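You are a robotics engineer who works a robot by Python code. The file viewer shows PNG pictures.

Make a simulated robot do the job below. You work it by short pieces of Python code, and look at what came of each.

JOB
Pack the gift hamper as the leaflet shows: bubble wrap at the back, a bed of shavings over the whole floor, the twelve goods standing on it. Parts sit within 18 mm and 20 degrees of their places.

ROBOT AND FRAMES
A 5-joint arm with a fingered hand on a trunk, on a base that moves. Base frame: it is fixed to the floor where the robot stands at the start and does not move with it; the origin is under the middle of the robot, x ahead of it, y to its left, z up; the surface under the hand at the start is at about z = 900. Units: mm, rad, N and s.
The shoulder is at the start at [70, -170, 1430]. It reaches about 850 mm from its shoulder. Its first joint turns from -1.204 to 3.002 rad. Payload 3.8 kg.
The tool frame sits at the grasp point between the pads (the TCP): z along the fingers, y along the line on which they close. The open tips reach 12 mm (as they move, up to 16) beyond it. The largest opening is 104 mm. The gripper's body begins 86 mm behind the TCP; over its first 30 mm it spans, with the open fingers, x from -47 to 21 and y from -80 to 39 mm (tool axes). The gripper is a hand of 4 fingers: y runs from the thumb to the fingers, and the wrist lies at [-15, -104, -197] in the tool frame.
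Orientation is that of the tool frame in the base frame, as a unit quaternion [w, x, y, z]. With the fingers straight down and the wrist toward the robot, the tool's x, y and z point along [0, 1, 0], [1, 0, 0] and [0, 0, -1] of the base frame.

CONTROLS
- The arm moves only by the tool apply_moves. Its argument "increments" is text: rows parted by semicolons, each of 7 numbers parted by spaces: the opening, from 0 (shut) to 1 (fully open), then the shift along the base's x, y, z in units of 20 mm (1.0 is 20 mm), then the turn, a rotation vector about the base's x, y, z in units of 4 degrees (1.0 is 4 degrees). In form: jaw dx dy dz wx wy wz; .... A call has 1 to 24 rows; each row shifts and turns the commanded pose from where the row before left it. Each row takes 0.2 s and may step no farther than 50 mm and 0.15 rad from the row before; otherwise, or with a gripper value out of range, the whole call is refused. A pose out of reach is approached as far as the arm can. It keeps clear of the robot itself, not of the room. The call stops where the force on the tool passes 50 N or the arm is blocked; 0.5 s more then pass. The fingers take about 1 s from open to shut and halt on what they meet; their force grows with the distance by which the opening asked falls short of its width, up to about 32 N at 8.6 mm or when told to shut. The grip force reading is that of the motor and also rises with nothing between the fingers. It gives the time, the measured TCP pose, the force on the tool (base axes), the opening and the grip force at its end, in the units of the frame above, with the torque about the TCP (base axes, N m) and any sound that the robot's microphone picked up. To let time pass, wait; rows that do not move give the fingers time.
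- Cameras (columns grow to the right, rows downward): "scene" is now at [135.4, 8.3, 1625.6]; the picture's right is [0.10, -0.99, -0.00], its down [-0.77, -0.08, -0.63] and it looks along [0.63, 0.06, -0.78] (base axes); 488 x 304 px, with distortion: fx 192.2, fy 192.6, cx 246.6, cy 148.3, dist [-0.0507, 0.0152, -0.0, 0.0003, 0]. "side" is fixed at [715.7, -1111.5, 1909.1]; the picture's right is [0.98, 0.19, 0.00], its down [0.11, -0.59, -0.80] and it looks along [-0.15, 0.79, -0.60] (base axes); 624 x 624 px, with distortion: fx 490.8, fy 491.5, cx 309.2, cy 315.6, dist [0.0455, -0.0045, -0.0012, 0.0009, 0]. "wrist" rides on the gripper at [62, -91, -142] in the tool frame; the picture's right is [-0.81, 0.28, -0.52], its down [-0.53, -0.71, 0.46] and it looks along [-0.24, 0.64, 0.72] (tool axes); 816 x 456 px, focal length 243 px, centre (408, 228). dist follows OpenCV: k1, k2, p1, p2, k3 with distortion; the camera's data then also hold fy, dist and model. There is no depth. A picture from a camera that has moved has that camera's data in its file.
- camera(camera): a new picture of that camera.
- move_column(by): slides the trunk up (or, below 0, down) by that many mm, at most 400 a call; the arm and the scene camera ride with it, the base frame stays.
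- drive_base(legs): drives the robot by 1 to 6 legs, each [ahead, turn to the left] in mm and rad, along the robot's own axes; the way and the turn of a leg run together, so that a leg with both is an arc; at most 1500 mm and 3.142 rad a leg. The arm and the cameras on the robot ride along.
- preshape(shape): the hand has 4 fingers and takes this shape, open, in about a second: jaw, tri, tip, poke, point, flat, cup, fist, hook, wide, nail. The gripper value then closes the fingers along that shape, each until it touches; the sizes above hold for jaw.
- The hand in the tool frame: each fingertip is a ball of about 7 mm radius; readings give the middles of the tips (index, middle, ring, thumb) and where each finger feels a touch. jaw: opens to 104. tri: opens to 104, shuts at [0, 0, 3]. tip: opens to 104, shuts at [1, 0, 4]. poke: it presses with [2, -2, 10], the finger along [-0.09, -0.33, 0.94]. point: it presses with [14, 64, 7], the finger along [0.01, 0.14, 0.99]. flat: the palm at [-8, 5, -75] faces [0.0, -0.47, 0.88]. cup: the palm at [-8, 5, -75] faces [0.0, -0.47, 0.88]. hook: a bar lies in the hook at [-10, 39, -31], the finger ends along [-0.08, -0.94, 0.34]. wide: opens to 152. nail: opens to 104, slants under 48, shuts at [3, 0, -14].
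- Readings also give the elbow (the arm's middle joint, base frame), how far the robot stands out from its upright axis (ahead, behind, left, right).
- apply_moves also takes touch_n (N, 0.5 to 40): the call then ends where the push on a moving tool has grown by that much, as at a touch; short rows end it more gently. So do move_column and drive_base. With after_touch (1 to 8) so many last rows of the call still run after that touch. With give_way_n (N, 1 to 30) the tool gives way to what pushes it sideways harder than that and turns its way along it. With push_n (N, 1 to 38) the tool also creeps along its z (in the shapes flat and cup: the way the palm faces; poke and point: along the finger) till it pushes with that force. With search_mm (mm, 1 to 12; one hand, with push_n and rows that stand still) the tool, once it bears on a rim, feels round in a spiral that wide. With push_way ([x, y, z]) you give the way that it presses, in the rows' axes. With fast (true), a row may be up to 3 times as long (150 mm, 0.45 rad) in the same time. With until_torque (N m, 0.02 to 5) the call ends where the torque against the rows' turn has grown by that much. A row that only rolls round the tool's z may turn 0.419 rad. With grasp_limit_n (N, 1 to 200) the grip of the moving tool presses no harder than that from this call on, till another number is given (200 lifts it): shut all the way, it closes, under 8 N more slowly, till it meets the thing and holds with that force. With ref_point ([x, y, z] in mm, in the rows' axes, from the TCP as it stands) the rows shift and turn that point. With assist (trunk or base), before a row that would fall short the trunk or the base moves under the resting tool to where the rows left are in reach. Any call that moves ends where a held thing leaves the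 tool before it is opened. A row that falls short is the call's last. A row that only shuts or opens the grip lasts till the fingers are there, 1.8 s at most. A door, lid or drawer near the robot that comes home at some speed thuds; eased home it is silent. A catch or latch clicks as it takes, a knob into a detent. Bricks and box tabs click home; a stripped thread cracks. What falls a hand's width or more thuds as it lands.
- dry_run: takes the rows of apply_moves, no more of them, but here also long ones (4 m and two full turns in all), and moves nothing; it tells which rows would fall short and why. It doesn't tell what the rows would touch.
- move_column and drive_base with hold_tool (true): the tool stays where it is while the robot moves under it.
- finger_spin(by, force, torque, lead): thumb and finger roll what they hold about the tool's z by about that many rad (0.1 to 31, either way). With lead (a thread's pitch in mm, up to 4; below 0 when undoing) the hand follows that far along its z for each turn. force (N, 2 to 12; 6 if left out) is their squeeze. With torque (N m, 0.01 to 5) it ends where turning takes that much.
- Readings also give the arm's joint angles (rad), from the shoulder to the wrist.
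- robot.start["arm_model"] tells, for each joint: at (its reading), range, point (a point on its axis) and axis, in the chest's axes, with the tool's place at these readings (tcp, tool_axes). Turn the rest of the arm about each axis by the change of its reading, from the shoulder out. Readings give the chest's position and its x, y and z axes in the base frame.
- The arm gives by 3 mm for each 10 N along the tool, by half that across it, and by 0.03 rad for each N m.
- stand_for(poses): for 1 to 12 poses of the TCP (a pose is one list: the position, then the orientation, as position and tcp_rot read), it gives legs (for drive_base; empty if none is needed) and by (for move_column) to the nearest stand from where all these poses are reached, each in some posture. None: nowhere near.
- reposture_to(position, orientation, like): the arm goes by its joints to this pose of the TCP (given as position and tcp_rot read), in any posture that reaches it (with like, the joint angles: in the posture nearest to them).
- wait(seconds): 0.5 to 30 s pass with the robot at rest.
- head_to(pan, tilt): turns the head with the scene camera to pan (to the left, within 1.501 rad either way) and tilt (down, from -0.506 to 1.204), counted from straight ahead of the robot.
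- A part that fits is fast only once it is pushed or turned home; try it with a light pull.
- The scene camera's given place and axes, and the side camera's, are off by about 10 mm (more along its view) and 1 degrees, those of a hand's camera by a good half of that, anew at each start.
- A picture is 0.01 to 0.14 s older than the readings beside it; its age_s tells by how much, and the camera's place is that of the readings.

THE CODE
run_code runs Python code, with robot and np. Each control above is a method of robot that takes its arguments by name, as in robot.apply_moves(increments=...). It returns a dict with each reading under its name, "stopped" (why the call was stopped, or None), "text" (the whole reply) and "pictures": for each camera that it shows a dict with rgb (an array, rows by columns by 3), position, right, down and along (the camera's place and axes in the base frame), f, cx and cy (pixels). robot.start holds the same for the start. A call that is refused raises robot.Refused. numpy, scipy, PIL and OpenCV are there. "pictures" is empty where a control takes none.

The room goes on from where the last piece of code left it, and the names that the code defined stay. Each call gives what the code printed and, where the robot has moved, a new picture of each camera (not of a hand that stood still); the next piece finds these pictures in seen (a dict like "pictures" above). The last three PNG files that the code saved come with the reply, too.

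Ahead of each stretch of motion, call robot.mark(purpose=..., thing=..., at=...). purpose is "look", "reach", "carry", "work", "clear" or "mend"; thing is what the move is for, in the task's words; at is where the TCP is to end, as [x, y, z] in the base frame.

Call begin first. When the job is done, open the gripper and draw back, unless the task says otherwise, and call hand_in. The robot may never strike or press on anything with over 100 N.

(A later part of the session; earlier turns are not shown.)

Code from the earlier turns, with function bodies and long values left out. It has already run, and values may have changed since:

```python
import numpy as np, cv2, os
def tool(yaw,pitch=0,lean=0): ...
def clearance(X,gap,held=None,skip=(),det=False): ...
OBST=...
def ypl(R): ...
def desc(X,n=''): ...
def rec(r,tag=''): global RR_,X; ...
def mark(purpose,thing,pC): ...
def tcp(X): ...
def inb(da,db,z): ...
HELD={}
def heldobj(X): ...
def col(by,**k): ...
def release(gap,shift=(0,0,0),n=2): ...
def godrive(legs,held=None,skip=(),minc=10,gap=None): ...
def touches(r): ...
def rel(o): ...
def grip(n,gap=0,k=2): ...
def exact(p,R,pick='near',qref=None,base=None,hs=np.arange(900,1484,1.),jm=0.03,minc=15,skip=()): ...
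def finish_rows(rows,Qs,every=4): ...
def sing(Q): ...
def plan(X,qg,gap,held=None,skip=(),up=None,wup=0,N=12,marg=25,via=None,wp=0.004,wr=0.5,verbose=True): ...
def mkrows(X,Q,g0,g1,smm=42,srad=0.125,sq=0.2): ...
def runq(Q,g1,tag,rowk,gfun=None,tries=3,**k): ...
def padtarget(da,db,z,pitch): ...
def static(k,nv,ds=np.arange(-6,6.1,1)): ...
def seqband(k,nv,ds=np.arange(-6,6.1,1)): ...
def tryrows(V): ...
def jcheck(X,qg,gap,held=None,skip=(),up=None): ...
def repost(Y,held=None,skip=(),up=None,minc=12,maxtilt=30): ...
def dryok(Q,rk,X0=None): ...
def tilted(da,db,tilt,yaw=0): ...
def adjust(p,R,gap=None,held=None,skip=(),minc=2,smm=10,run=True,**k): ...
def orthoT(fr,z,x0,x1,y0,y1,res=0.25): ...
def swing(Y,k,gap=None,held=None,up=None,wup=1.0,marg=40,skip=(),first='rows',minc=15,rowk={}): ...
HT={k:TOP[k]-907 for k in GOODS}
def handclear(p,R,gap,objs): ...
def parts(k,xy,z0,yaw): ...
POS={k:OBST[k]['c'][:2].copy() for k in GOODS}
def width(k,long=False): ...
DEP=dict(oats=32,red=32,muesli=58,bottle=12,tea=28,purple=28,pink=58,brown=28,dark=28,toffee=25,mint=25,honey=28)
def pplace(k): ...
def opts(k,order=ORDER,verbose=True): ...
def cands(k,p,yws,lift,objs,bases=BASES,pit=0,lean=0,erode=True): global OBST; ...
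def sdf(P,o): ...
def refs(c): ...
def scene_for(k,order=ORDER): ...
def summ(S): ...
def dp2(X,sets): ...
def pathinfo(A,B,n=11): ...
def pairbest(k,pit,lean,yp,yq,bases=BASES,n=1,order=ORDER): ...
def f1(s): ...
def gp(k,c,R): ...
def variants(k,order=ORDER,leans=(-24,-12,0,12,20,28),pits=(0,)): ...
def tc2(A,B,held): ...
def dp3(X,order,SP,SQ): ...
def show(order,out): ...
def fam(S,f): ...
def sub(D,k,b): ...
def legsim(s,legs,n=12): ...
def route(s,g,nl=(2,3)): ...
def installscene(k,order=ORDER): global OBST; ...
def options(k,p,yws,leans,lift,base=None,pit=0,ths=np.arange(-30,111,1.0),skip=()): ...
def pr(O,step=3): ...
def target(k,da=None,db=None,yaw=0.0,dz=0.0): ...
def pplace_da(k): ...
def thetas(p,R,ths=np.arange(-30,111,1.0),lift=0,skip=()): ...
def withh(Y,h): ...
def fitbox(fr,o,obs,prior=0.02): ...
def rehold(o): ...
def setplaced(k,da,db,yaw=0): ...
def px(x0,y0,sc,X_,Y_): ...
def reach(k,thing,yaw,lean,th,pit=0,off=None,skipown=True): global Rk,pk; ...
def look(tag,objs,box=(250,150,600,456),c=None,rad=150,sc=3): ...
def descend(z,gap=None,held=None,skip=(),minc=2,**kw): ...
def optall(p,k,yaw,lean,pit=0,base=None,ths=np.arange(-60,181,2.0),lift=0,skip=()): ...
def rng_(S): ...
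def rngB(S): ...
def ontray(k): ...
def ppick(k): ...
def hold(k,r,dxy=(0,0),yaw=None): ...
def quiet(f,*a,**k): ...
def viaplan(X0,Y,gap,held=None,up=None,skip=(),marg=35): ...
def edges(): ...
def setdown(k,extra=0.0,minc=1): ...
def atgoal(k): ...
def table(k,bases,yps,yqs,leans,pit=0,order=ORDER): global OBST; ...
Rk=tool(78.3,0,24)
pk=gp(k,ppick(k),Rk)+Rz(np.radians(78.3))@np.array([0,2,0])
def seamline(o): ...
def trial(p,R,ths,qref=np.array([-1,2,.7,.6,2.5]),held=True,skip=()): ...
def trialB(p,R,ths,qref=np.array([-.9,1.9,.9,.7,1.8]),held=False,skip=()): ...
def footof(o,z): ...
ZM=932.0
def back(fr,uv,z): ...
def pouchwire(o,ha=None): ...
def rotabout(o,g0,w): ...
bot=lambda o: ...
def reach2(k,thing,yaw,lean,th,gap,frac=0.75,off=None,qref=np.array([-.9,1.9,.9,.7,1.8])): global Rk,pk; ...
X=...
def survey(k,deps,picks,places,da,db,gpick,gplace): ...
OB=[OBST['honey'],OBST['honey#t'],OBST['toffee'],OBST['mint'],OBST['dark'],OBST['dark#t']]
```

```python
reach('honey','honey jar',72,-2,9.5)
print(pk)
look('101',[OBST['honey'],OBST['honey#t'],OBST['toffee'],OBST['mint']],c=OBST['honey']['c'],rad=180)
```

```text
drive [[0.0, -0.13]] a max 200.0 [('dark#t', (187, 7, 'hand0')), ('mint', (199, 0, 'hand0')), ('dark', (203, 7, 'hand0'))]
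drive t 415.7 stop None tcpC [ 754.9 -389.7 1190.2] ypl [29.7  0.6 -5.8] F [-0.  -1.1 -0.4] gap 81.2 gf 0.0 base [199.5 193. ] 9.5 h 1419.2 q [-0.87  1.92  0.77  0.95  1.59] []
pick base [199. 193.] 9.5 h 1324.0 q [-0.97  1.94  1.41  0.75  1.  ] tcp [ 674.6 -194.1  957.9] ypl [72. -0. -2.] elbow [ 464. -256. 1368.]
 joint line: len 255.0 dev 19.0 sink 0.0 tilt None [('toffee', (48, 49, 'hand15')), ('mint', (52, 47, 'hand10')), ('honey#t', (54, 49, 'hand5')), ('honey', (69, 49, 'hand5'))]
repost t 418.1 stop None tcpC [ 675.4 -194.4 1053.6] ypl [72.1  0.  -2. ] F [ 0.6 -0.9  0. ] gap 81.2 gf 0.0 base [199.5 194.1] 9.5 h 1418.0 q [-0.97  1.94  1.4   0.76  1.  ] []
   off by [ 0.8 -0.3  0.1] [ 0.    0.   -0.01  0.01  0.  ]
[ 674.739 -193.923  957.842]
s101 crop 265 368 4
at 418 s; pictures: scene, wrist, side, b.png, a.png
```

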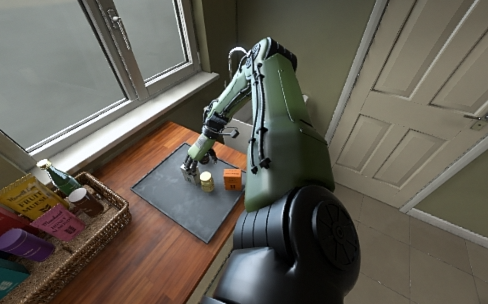

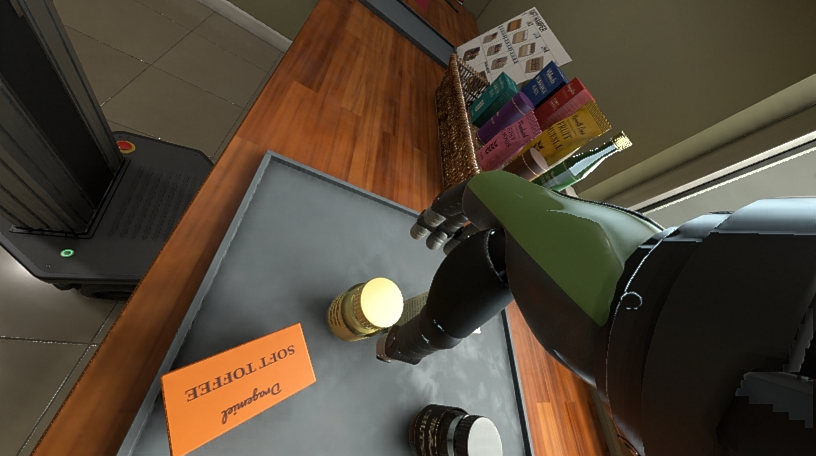

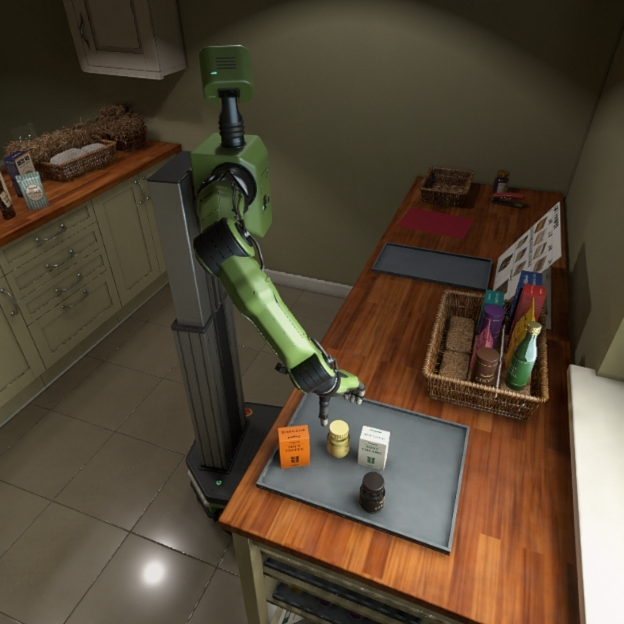

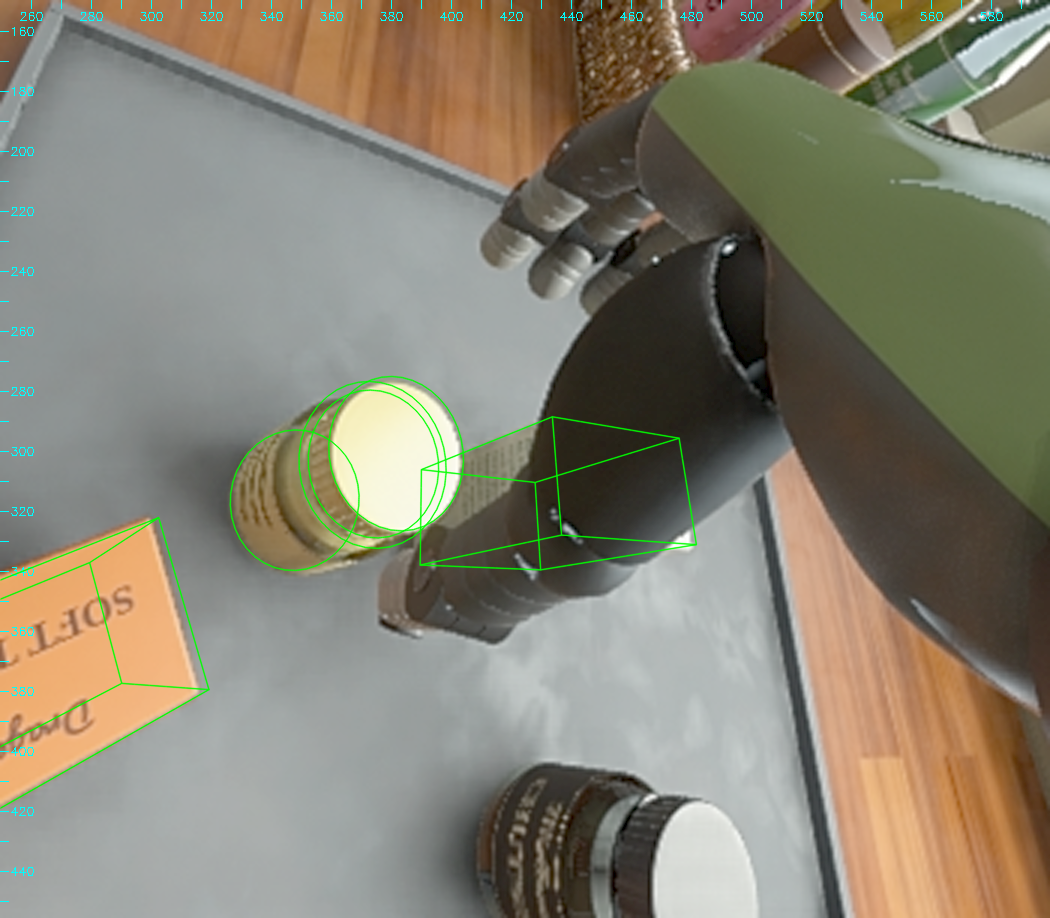

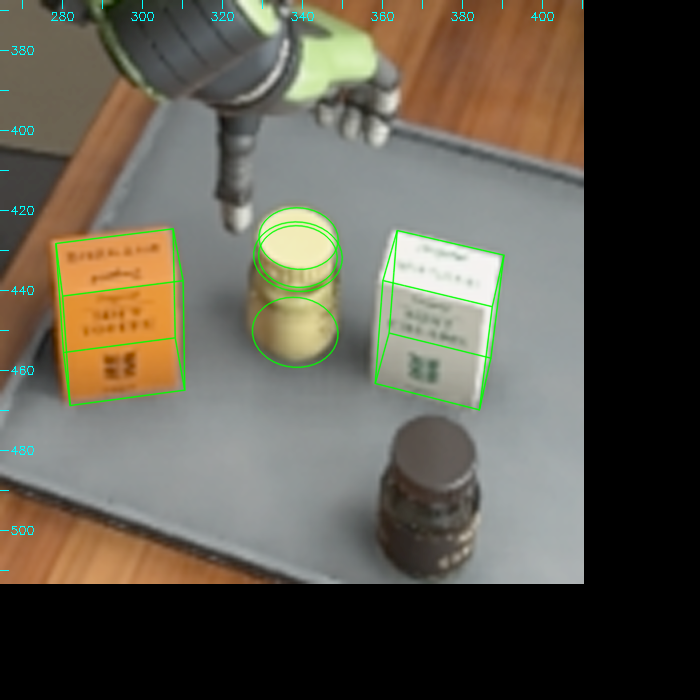

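```python
descend(pk[2]-0.5,skip=('honey','honey#t'),minc=8)
if np.linalg.norm(RR_['force'])<3:
    r=grip(16)
look('102',[OBST['honey'],OBST['honey#t'],OBST['toffee']],c=OBST['honey']['c'],rad=150)
```

```text
down [('mint', (21, 8, 'hand10')), ('toffee', (24, 9, 'hand16')), ('counter', (47, 13, 'hand5')), ('dark#t', (115, 13, 'hand22'))]
col t 419.8 stop None tcpC [ 675.2 -194.6  957.5] ypl [71.9 -0.3 -2.1] F [-0.1  0.5 -0.2] gap 81.2 gf 0.0 base [199.3 194.1] 9.5 h 1323.5 q [-0.97  1.94  1.4   0.75  1.  ] []
grip t 421.9 stop None tcpC [ 675.  -195.6  957.7] ypl [71.9 -0.3 -2.1] F [0.8 0.  0. ] gap 44.2 gf 16.1 base [200.3 192.6] 9.49 h 1324.5 q [-0.98  1.94  1.41  0.75  1.  ] ['mean force: [-0.03, 0.23, -0.08]', 'touch: [[5.4, 23.5, 4.4], [-10.0, 25.7, 4.2], [-24.6, 21.0, 0.1], [0.7, -26.9, 3.2]]', "joints allow a turn about the tool's z of: [0.0, 0.0]"]
s102 crop 277 380 5
at 422 s; pictures: scene, wrist, side, b.png, a.png
```

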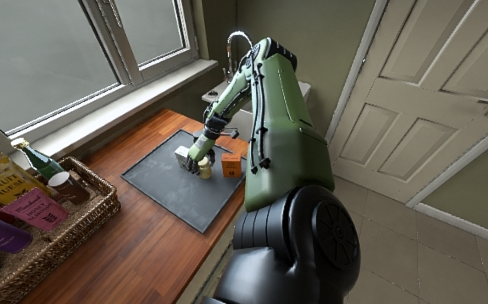

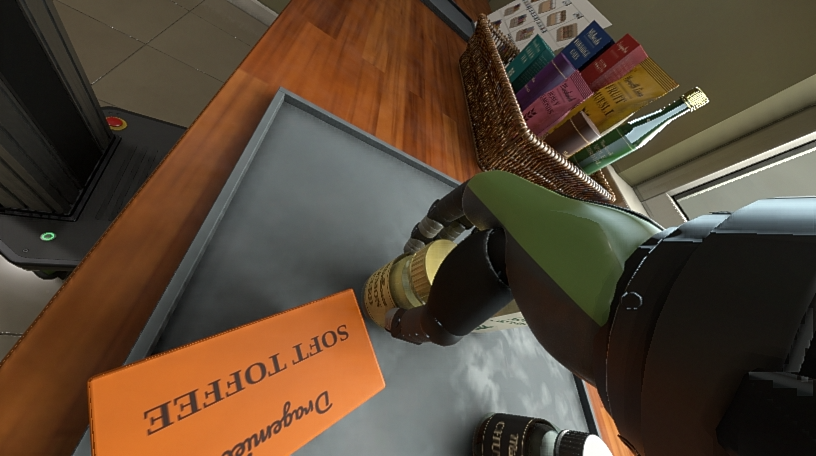

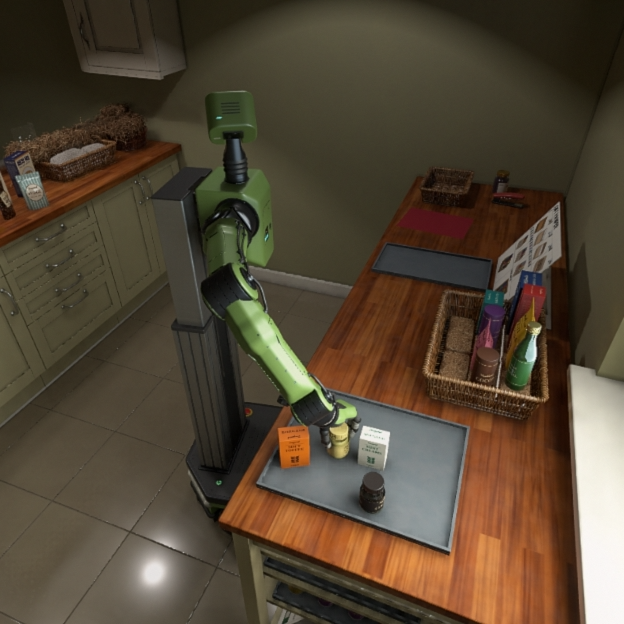

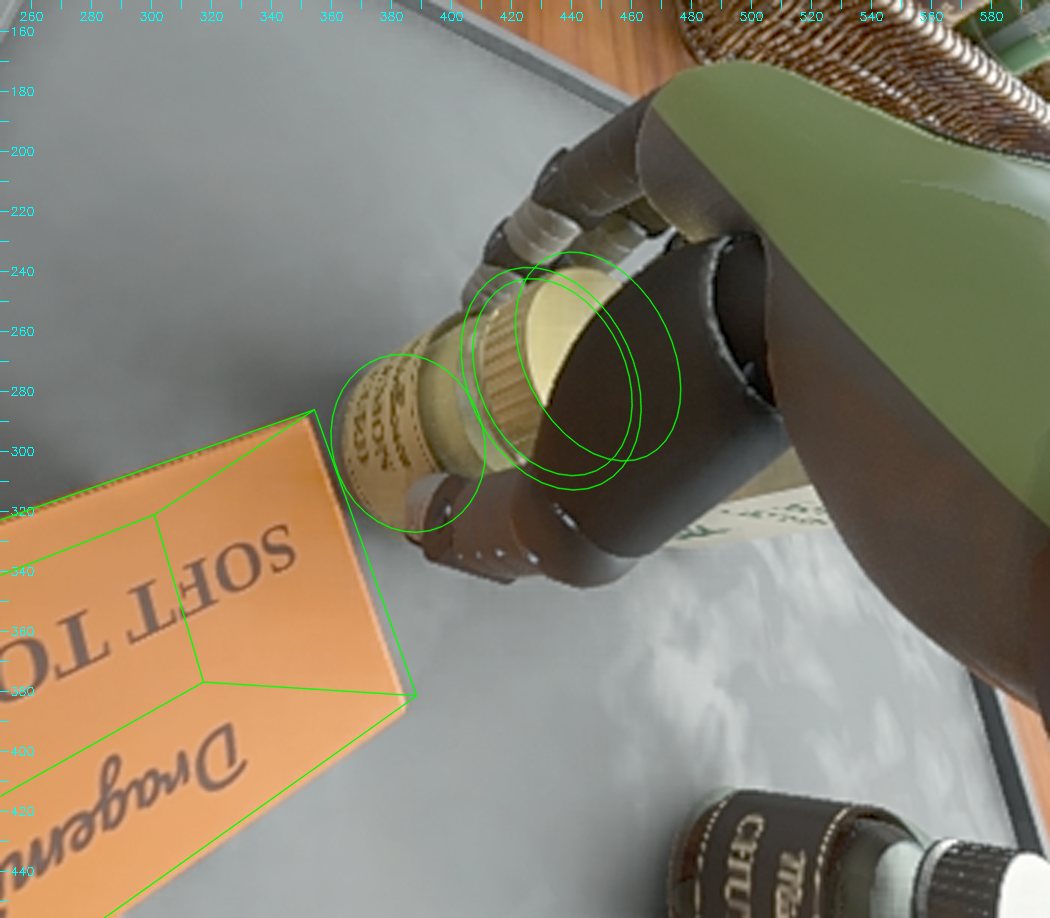

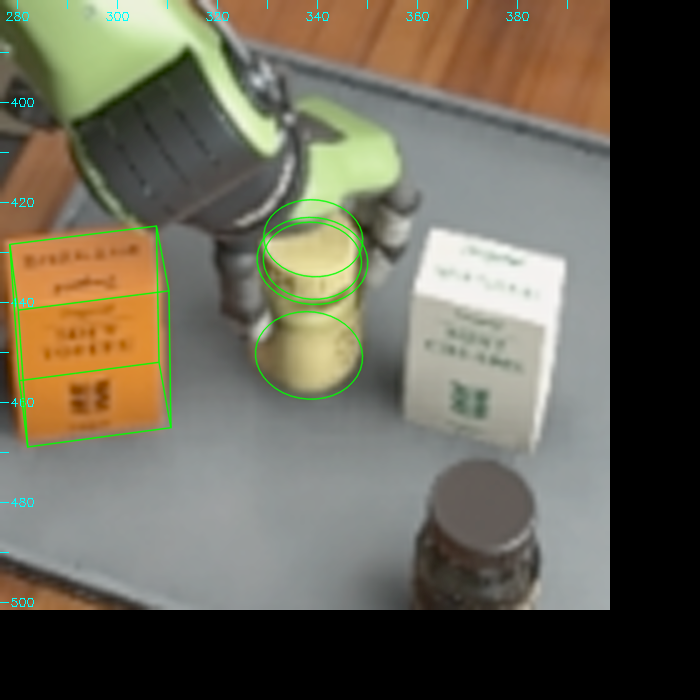

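```python
hold('honey',r,dxy=(0.5,-0.3),yaw=0);edges()
Xs=X.copy()
pp,Rp=target('honey',da=-75,db=-135,yaw=19);print(pp,ypl(Rp),handclear(pp,Rp,62,OBST))
X=withh(Xs,Xs[3]+130)
try: trial(pp,Rp,(42,45,48,51),qref=np.array([-.9,2,1.1,.9,1.3]))
finally: X=Xs.copy()
```

```text
width 51.5 mid -1.1
model offset along the closing line 1.4
held honey [-7.6 -1.1  7.9] 3
[904.485 129.539 982.7  ] [91.649 -0.22  -2.021] (15.0, 'pink', 12)
42 [1233.15   -0.84    2.05    1.12    0.96    1.34] [ 809.  120. 1088.] [ 904.  129. 1204.] drive [('basket#n', (25, 12, 'held'))]
 joint line: len 151.0 dev 6.0 sink 0.0 tilt 0.4 [('basket#n', (25, 0, 'held')), ('basket#N', (34, 0, 'held')), ('basket#r', (50, 0, 'held')), ('basket#R', (57, 0, 'held'))]
45 [1269.27   -0.88    1.97    1.11    0.93    1.29] [ 812.  152. 1088.] [ 904.  129. 1168.] drive [('basket#n', (24, 12, 'held'))]
 joint line: len 125.0 dev 5.0 sink 0.0 tilt 0.4 [('basket#n', (24, 0, 'held')), ('basket#N', (33, 0, 'held')), ('pink#t', (59, 41, 'held')), ('brown', (62, 36, 'held'))]
48 [1297.58   -0.92    1.89    1.08    0.91    1.25] [ 813.  184. 1088.] [ 904.  129. 1140.] drive [('basket#n', (24, 12, 'held'))]
 joint line: len 119.0 dev 5.0 sink 0.0 tilt 0.4 [('basket#n', (24, 0, 'held')), ('basket#N', (32, 0, 'held')), ('brown', (44, 46, 'held')), ('pink#t', (48, 49, 'held'))]
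51 [1320.83   -0.94    1.81    1.05    0.91    1.21] [ 813.  217. 1088.] [ 904.  129. 1116.] drive [('basket#n', (24, 12, 'held'))]
 joint line: len 130.0 dev 6.0 sink 0.0 tilt 0.3 [('basket#n', (24, 0, 'held')), ('brown', (28, 49, 'held')), ('basket#N', (32, 3, 'held')), ('pink#t', (44, 45, 'held'))]
at 422 s; pictures: none, as the robot has not moved
```

```python
mark('carry','honey jar',pp)
r=col(132)
T=touches(r);assert T[3] is not None and r['finger_gap']>38
godrive([[0,np.radians(47)-X[2]]],held=HELD['S'])
Y=exact(pp,Rp,qref=np.array([-.9,1.9,1.1,.9,1.3]),minc=3);desc(Y,'over')
repost(Y,held=HELD['S'],up=HELD['up'],minc=12)
o=heldobj(X);print(rel(o))
look('103',[o,footof(o,ZM),OBST['brown'],OBST['pink']],c=o['c']-[0,0,80],rad=220)
```

```text
col t 424.0 stop None tcpC [ 674.3 -195.  1089.7] ypl [72.1  0.  -1.9] F [-0.1 -0.2 -2.2] gap 43.1 gf 15.8 base [200.  192.9] 9.5 h 1456.5 q [-0.98  1.94  1.41  0.75  1.  ] ['touch: [[5.0, 21.8, 3.5], [-10.4, 24.9, 3.2], [-24.0, 20.2, 0.1], [-0.3, -27.5, 2.5]]']
 drive [[0.0, 0.65]] a max 200.0 [('basket#n', (26, 12, 'held')), ('basket#r', (33, 9, 'held')), ('basket#N', (35, 12, 'held'))]
drive t 426.4 stop None tcpC [ 814.8  179.8 1089.5] ypl [110.1   0.1  -1.8] F [-0.  -0.4 -2.5] gap 42.7 gf 15.7 base [201.8 193.6] 47.51 h 1456.1 q [-0.98  1.94  1.4   0.76  1.  ] ['touch: [[4.0, 21.8, 4.1], [-10.6, 24.6, 4.0], [-24.4, 21.0, 0.3], [-0.8, -27.0, 2.7]]']
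over base [202. 194.] 47.5 h 1296.0 q [-0.91  1.89  1.09  0.91  1.25] tcp [904.4 129.4 982.8] ypl [91.7 -0.2 -2. ] elbow [ 681.  -10. 1339.]
 joint line: len 116.0 dev 4.0 sink 0.0 tilt 0.3 [('basket#n', (26, 0, 'held')), ('basket#N', (34, 0, 'held')), ('brown', (47, 45, 'held')), ('pink#t', (49, 49, 'held'))]
repost t 427.7 stop None tcpC [ 905.1  129.8 1143.6] ypl [91.6 -0.2 -2.1] F [ 0.  -0.2 -2.4] gap 42.4 gf 16.1 base [202.1 195.3] 47.48 h 1456.2 q [-0.91  1.89  1.09  0.92  1.25] ['touch: [[4.5, 22.1, 3.6], [-10.8, 26.1, 4.4], [-25.2, 20.7, 0.0], [-1.1, -27.3, 3.3]]']
   off by [0.6 0.5 1. ] [ 0.   -0.   -0.    0.01  0.  ]
(array([ -74.4, -134.7, 1136. ]), array([ 0.1,  0. , 19. ]))
s103 crop 377 262 4
at 428 s; pictures: scene, wrist, side, b.png, a.png
```

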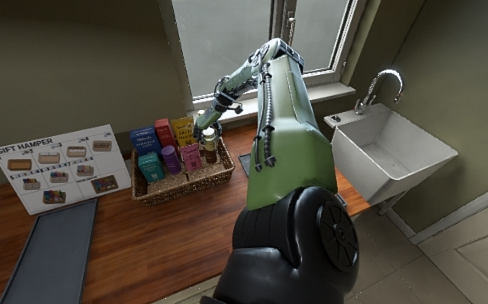

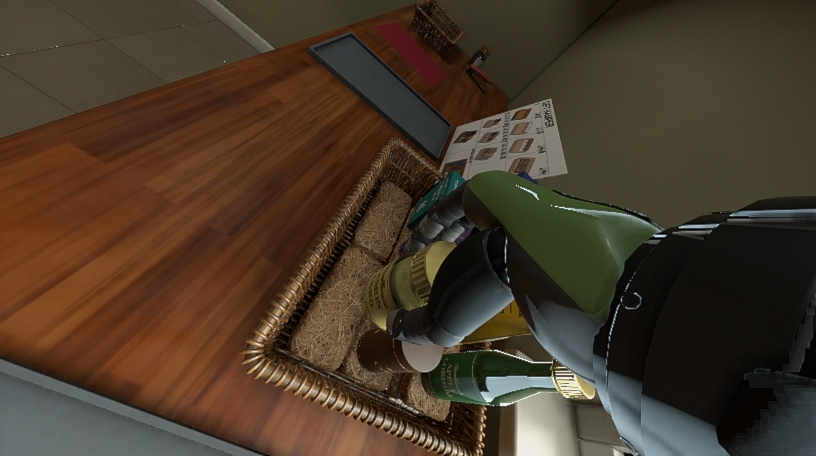

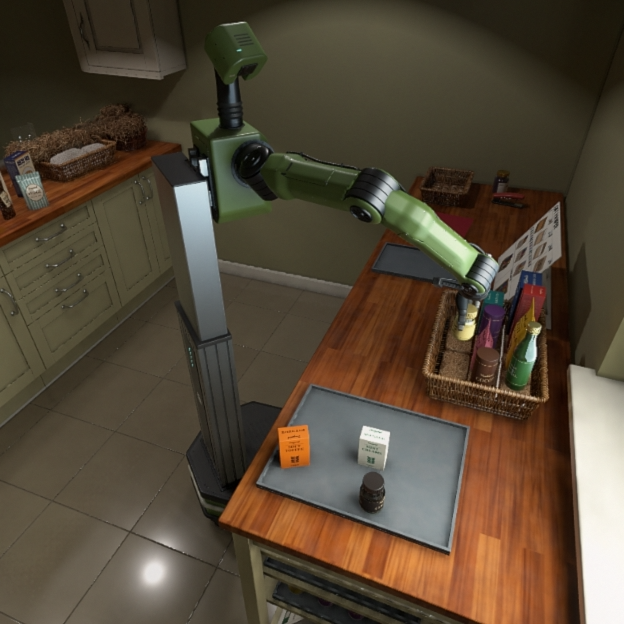

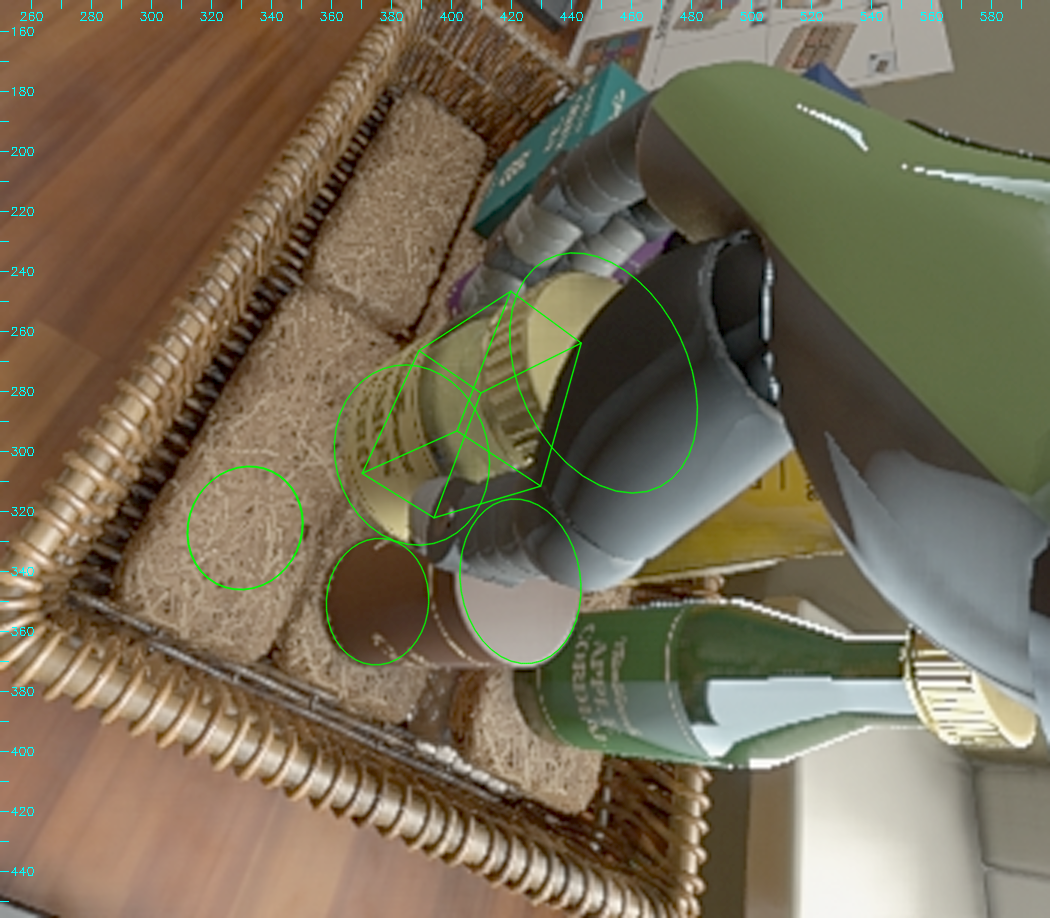

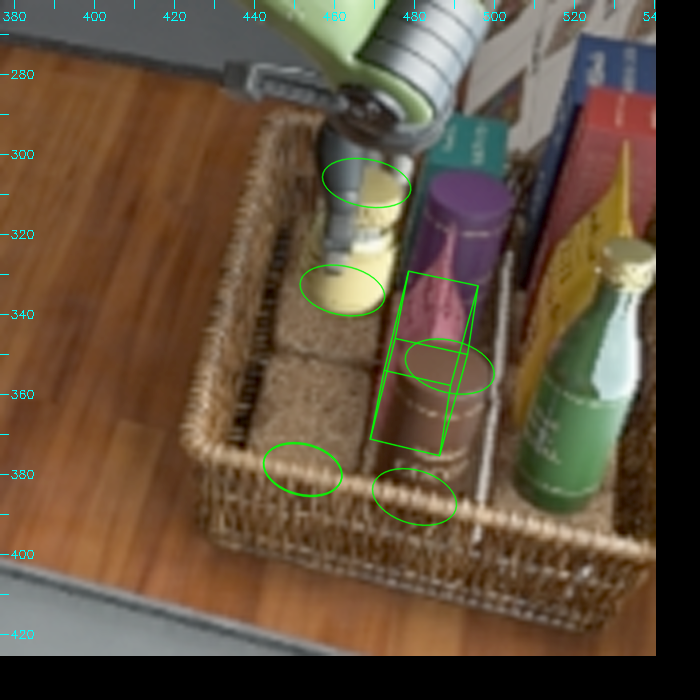

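```python
r=setdown('honey',extra=-1.0,minc=6)
o=heldobj(X)
for g in (62,70,80): print(g,clearance(np.linspace(X,withh(X,X[3]+140),14),g,None,(),True)[:4])
look('104',[o,OBST['brown'],OBST['pink']],c=o['c'],rad=180)
```

```text
down [('pink', (14, 13, 'hand12')), ('brown', (20, 13, 'hand20')), ('counter', (24, 13, 'held')), ('basket#N', (25, 13, 'held'))]
col t 430.1 stop None tcpC [903.6 129.7 982.7] ypl [91.6 -0.4 -2.4] F [-0.   0.2 -0.7] gap 42.6 gf 16.0 base [199.8 194.9] 47.48 h 1296.7 q [-0.92  1.9   1.09  0.9   1.25] ['touch: [[3.5, 22.6, 4.5], [-9.6, 25.1, 3.7], [-25.4, 21.3, -0.2], [-1.1, -26.6, 2.0]]']
bottom 932.0 (array([ -75.9, -134.9,  975.1]), array([-0.2, -0.3, 18.9])) Fz -0.7
62 [('pink', (16, 0, 'hand12')), ('basket#R', (20, 0, 'hand15')), ('brown', (22, 0, 'hand20')), ('basket#r', (23, 0, 'hand16'))]
70 [('basket#R', (16, 0, 'hand15')), ('pink', (16, 0, 'hand12')), ('basket#r', (19, 0, 'hand16')), ('brown', (22, 0, 'hand20'))]
80 [('basket#R', (12, 0, 'hand15')), ('basket#r', (14, 0, 'hand16')), ('pink', (16, 0, 'hand12')), ('brown', (22, 0, 'hand20'))]
s104 crop 390 303 5
at 430 s; pictures: scene, wrist, side, b.png, a.png
```

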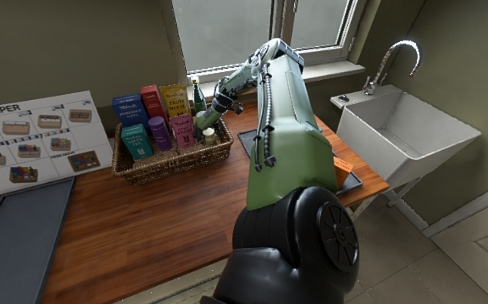

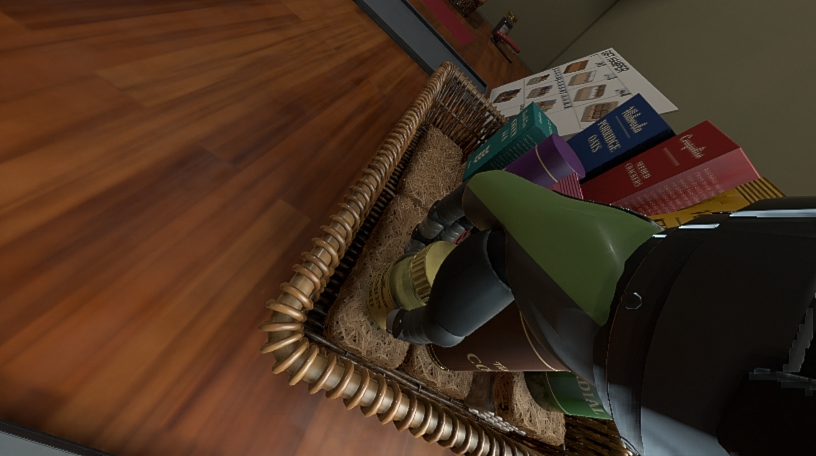

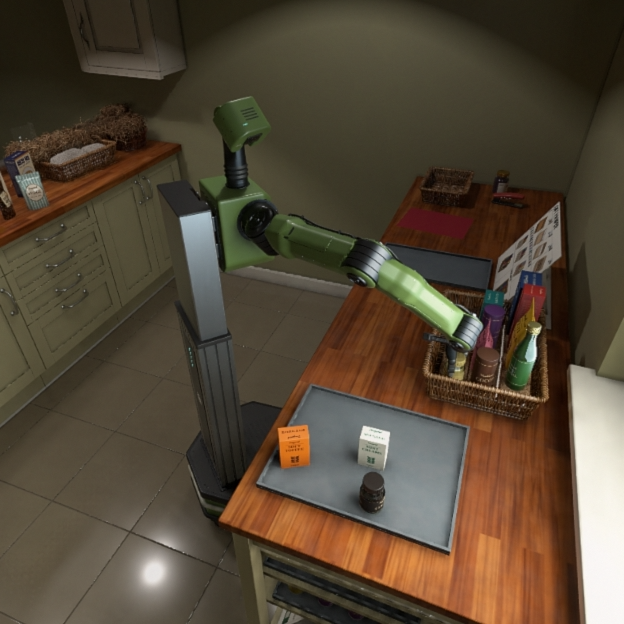

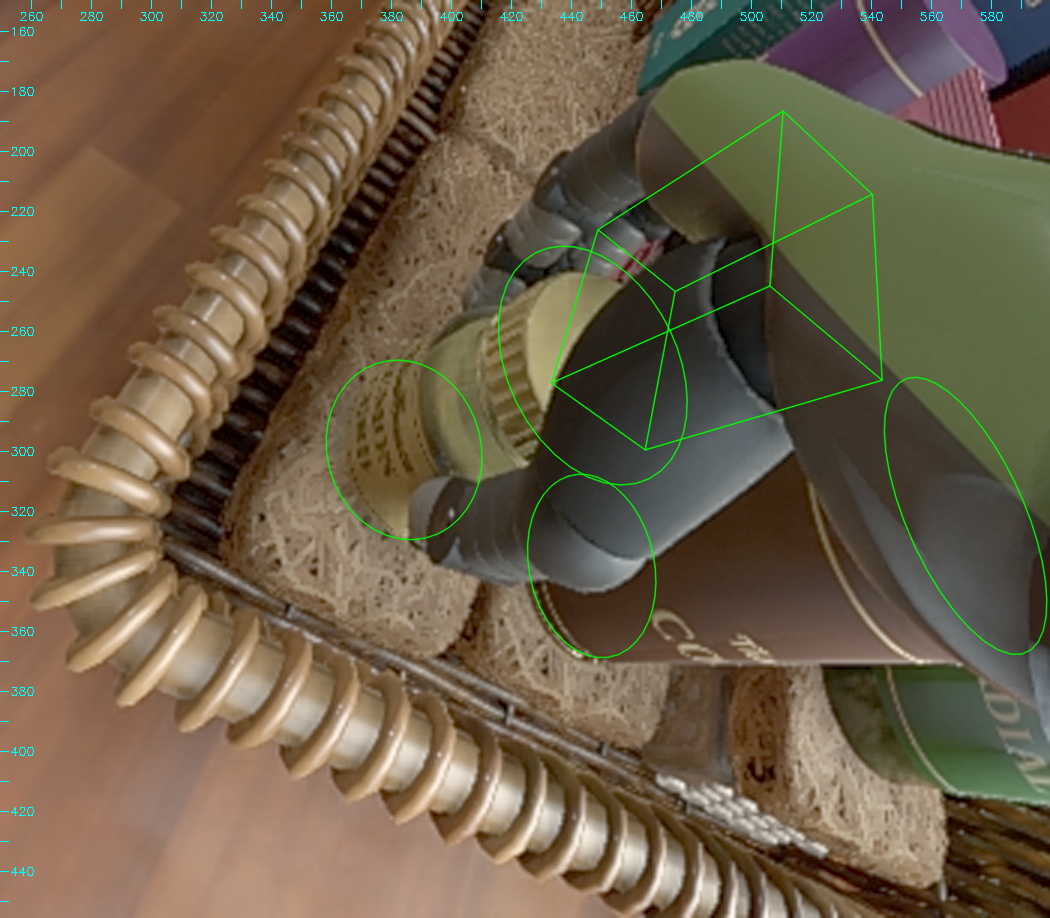

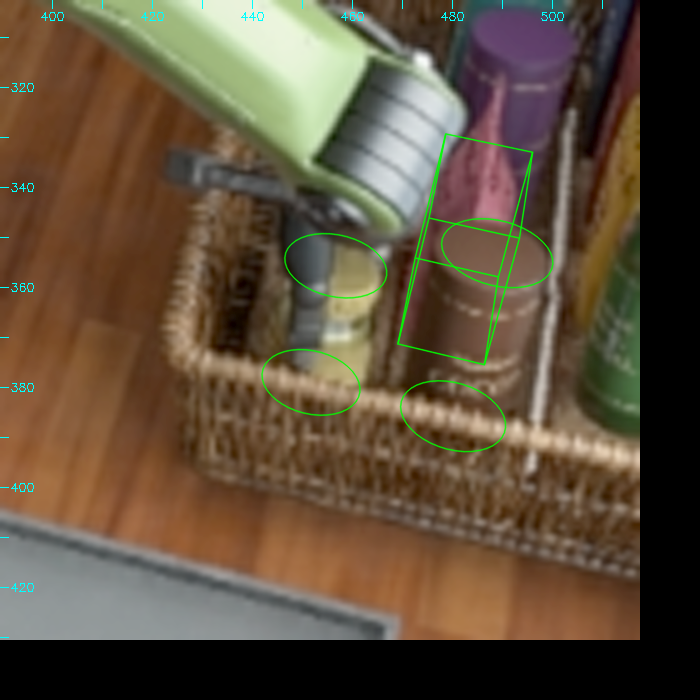

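```python
mark('clear','honey jar',tcp(X)+[0,0,120])
release(80,n=3)
HELD.clear();setplaced('honey',-75,-135,0)
col(120)
look('105',[OBST['honey'],OBST['honey#t'],OBST['brown'],OBST['pink']],c=OBST['honey']['c'],rad=200)
survey('mint',(22,),[(3,0),(3,-4)],[(90,0),(90,-4)],-76,-48,80,73)
DEP['mint']=22
R_=tool(3,0,-3);p_=gp('mint',ppick('mint'),R_)
trial(p_,R_,(0,3,6,9,12,15),qref=np.array([-.9,2.1,1.2,.4,2.1]),held=False,skip=('mint',))
```

```text
open t 431.6 stop None tcpC [903.2 128.1 981.3] ypl [91.6 -0.3 -2.3] F [0.6 0.5 0.2] gap 80.9 gf 0.1 base [199.4 193.8] 47.48 h 1296.1 q [-0.92  1.89  1.09  0.9   1.25] ['mean force: [0.39, -0.03, 0.45]', "joints allow a turn about the tool's z of: [0.0, 0.0]"]
col t 433.6 stop None tcpC [ 903.9  128.3 1098.6] ypl [91.7 -0.3 -2.2] F [-0.1  1.1 -0.4] gap 80.9 gf 0.0 base [200.  194.5] 47.48 h 1412.1 q [-0.92  1.89  1.09  0.91  1.25] []
s105 crop 382 298 4
22 pick 3 0 (59.7, 'dark', 10) (array([-4., 34.]), [[1215.97, -0.83, 2.52, 1.63, 0.07, 2.43], [1360.11, -0.98, 1.97, 1.6, -0.14, 2.12], [1483.26, -0.91, 1.3, 1.3, -0.05, 1.74]])
22 pick 3 -4 (60.1, 'dark', 10) (array([-2., 34.]), [[1265.42, -0.93, 2.5, 1.66, -0.09, 2.38], [1376.95, -1.02, 1.95, 1.61, -0.24, 2.09], [1482.46, -0.92, 1.32, 1.35, -0.16, 1.72]])
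22    place 90 0 (10.0, 'honey#t', 16) (array([43., 90.]), [[1149.36, -0.7, 2.24, 1.12, 1.05, 1.61], [1373.22, -0.95, 1.71, 1.04, 0.84, 1.29], [1444.94, -0.93, 1.12, 0.36, 1.22, 1.11]])
22    place 90 -4 (10.1, 'honey#t', 16) (array([41., 91.]), [[1010.54, -0.56, 2.39, 0.97, 1.27, 1.73], [1384.05, -0.93, 1.7, 1.11, 0.72, 1.23], [1470.53, -0.89, 1.07, 0.37, 1.14, 1.03]])
0 [1278.34   -0.93    2.42    1.65   -0.1     2.35] [ 627. -369. 1099.] [ 770. -192. 1116.] drive [('pink#t', (34, 0, 'hand10'))]
 joint line: len 232.0 dev 19.0 sink 0.0 tilt None [('mint', (96, 35, 'hand0')), ('dark#t', (100, 22, 'hand5')), ('toffee', (108, 0, 'hand0')), ('dark', (115, 22, 'hand5'))]
3 [1302.49   -0.96    2.33    1.65   -0.14    2.3 ] [ 656. -346. 1099.] [ 770. -192. 1091.] drive [('pink#t', (34, 0, 'hand10'))]
 joint line: len 195.0 dev 16.0 sink 1.0 tilt None [('mint', (75, 37, 'hand0')), ('dark#t', (86, 23, 'hand5')), ('toffee', (98, 27, 'hand15')), ('dark', (101, 24, 'hand5'))]
6 [1323.29   -0.98    2.23    1.65   -0.17    2.24] [ 683. -321. 1099.] [ 770. -192. 1071.] drive [('pink#t', (34, 0, 'hand10'))]
 joint line: len 161.0 dev 13.0 sink 0.0 tilt None [('mint', (58, 39, 'hand0')), ('dark#t', (77, 26, 'hand10')), ('toffee', (91, 27, 'hand15')), ('dark', (92, 25, 'hand5'))]
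9 [1341.94   -1.      2.14    1.64   -0.19    2.19] [ 710. -295. 1099.] [ 770. -192. 1052.] drive [('pink#t', (34, 0, 'hand10'))]
 joint line: len 131.0 dev 12.0 sink 0.0 tilt None [('mint', (42, 41, 'hand0')), ('dark#t', (72, 28, 'hand10')), ('dark', (85, 30, 'hand10')), ('toffee', (90, 27, 'hand15'))]
12 [1359.23   -1.      2.04    1.63   -0.21    2.14] [ 735. -268. 1099.] [ 770. -192. 1035.] drive [('pink#t', (34, 0, 'hand10'))]
 joint line: len 108.0 dev 10.0 sink 0.0 tilt None [('mint', (27, 49, 'hand5')), ('dark#t', (72, 36, 'hand10')), ('dark', (81, 40, 'hand10')), ('toffee', (93, 28, 'hand15'))]
15 [1375.73   -1.01    1.94    1.61   -0.22    2.08] [ 758. -239. 1099.] [ 770. -192. 1018.] drive [('pink#t', (34, 0, 'hand10'))]
 joint line: len 96.0 dev 9.0 sink 0.0 tilt None [('mint', (14, 49, 'hand15')), ('dark#t', (68, 49, 'hand10')), ('dark', (72, 49, 'hand10')), ('toffee', (99, 34, 'hand15'))]
at 434 s; pictures: scene, wrist, side, b.png, a.png
```

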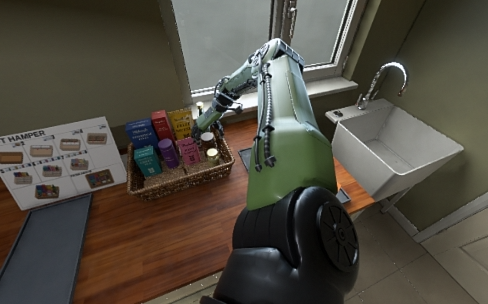

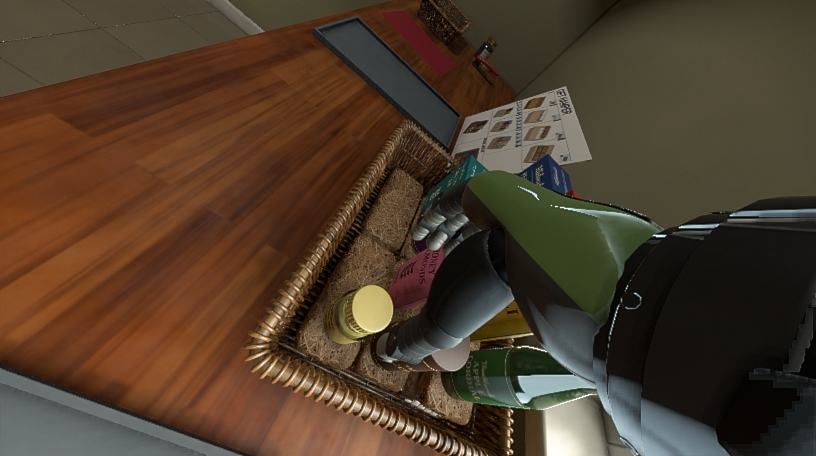

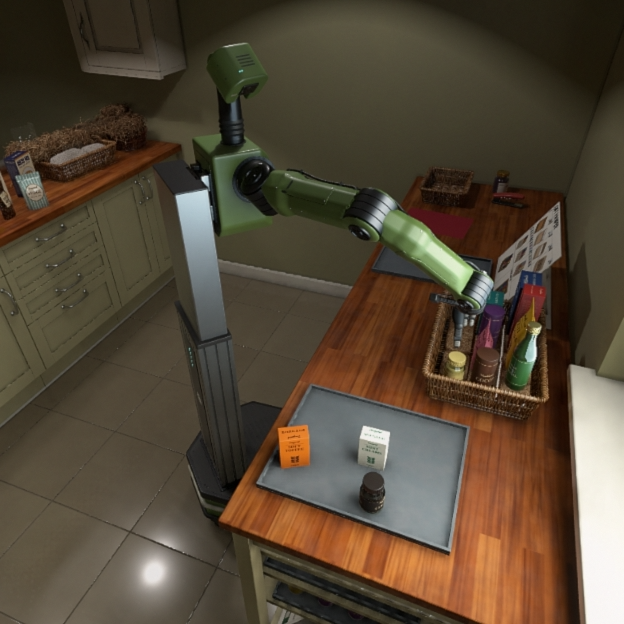

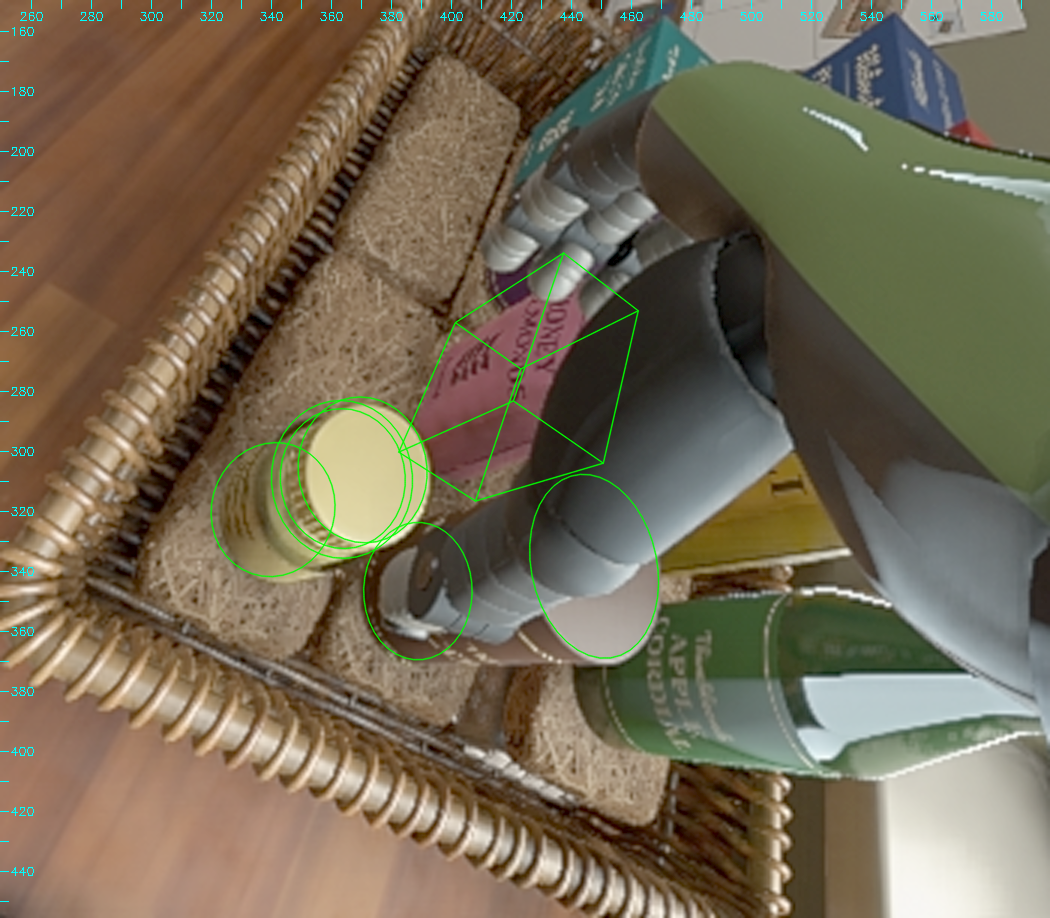

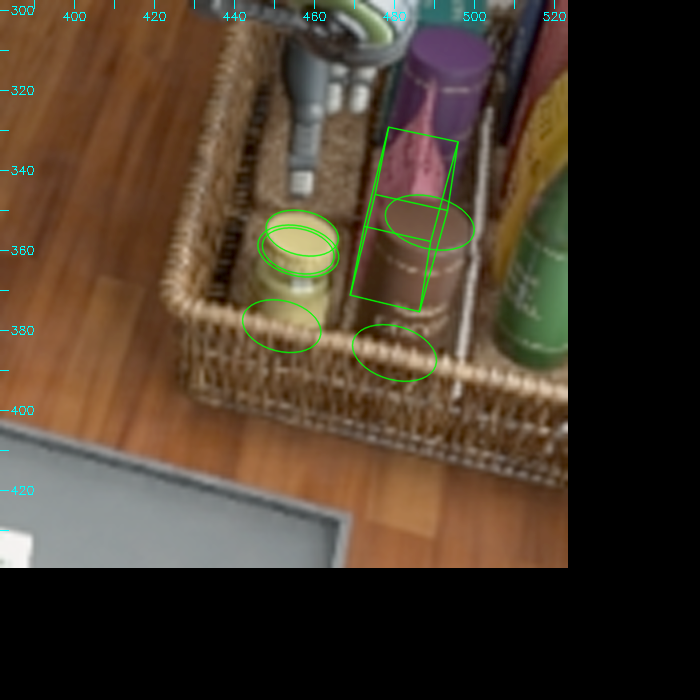

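```python
k='mint';POS['mint']=POS['mint']+[-0.7,-0.3];OBST.update(ontray('mint'))
R_=tool(3,0,-3)
reach('mint','mint creams box',3,-3,7,off=R_@np.array([-2,0,0]))
print(pk)
look('106',[OBST['mint'],OBST['dark'],OBST['dark#t']],c=OBST['mint']['c'],rad=160)
```

```text
drive [[0.0, -0.71]] a max 200.0 [('pink#t', (34, 0, 'hand10')), ('brown', (52, 1, 'hand10')), ('honey#t', (69, 1, 'hand5'))]
drive t 436.0 stop None tcpC [ 690.8 -314.3 1101.7] ypl [50.8 -0.3 -2.3] F [-0.3  0.   0. ] gap 80.9 gf 0.1 base [200.  195.6] 6.72 h 1413.9 q [-0.91  1.9   1.09  0.91  1.25] []
pick base [200. 196.] 6.7 h 1328.0 q [-0.99  2.2   1.64 -0.17  2.22] tcp [ 769.  -194.5  981.9] ypl [ 3. -0. -3.] elbow [ 503. -215. 1414.]
 joint line: len 150.0 dev 13.0 sink 0.0 tilt None [('mint', (55, 40, 'hand0')), ('dark#t', (77, 27, 'hand10')), ('dark', (91, 29, 'hand10')), ('toffee', (92, 27, 'hand15'))]
repost t 438.2 stop None tcpC [ 769.1 -194.5 1067.6] ypl [ 2.8  0.1 -3. ] F [-0.  -0.4  0.5] gap 81.0 gf 0.1 base [199.1 193.6] 6.76 h 1413.8 q [-0.99  2.21  1.64 -0.17  2.23] []
   off by [ 0.1 -0.1  0.2] [-0.    0.01  0.   -0.    0.01]
[ 769.124 -194.375  981.876]
s106 crop 306 380 5
at 438 s; pictures: scene, wrist, side, b.png, a.png
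```

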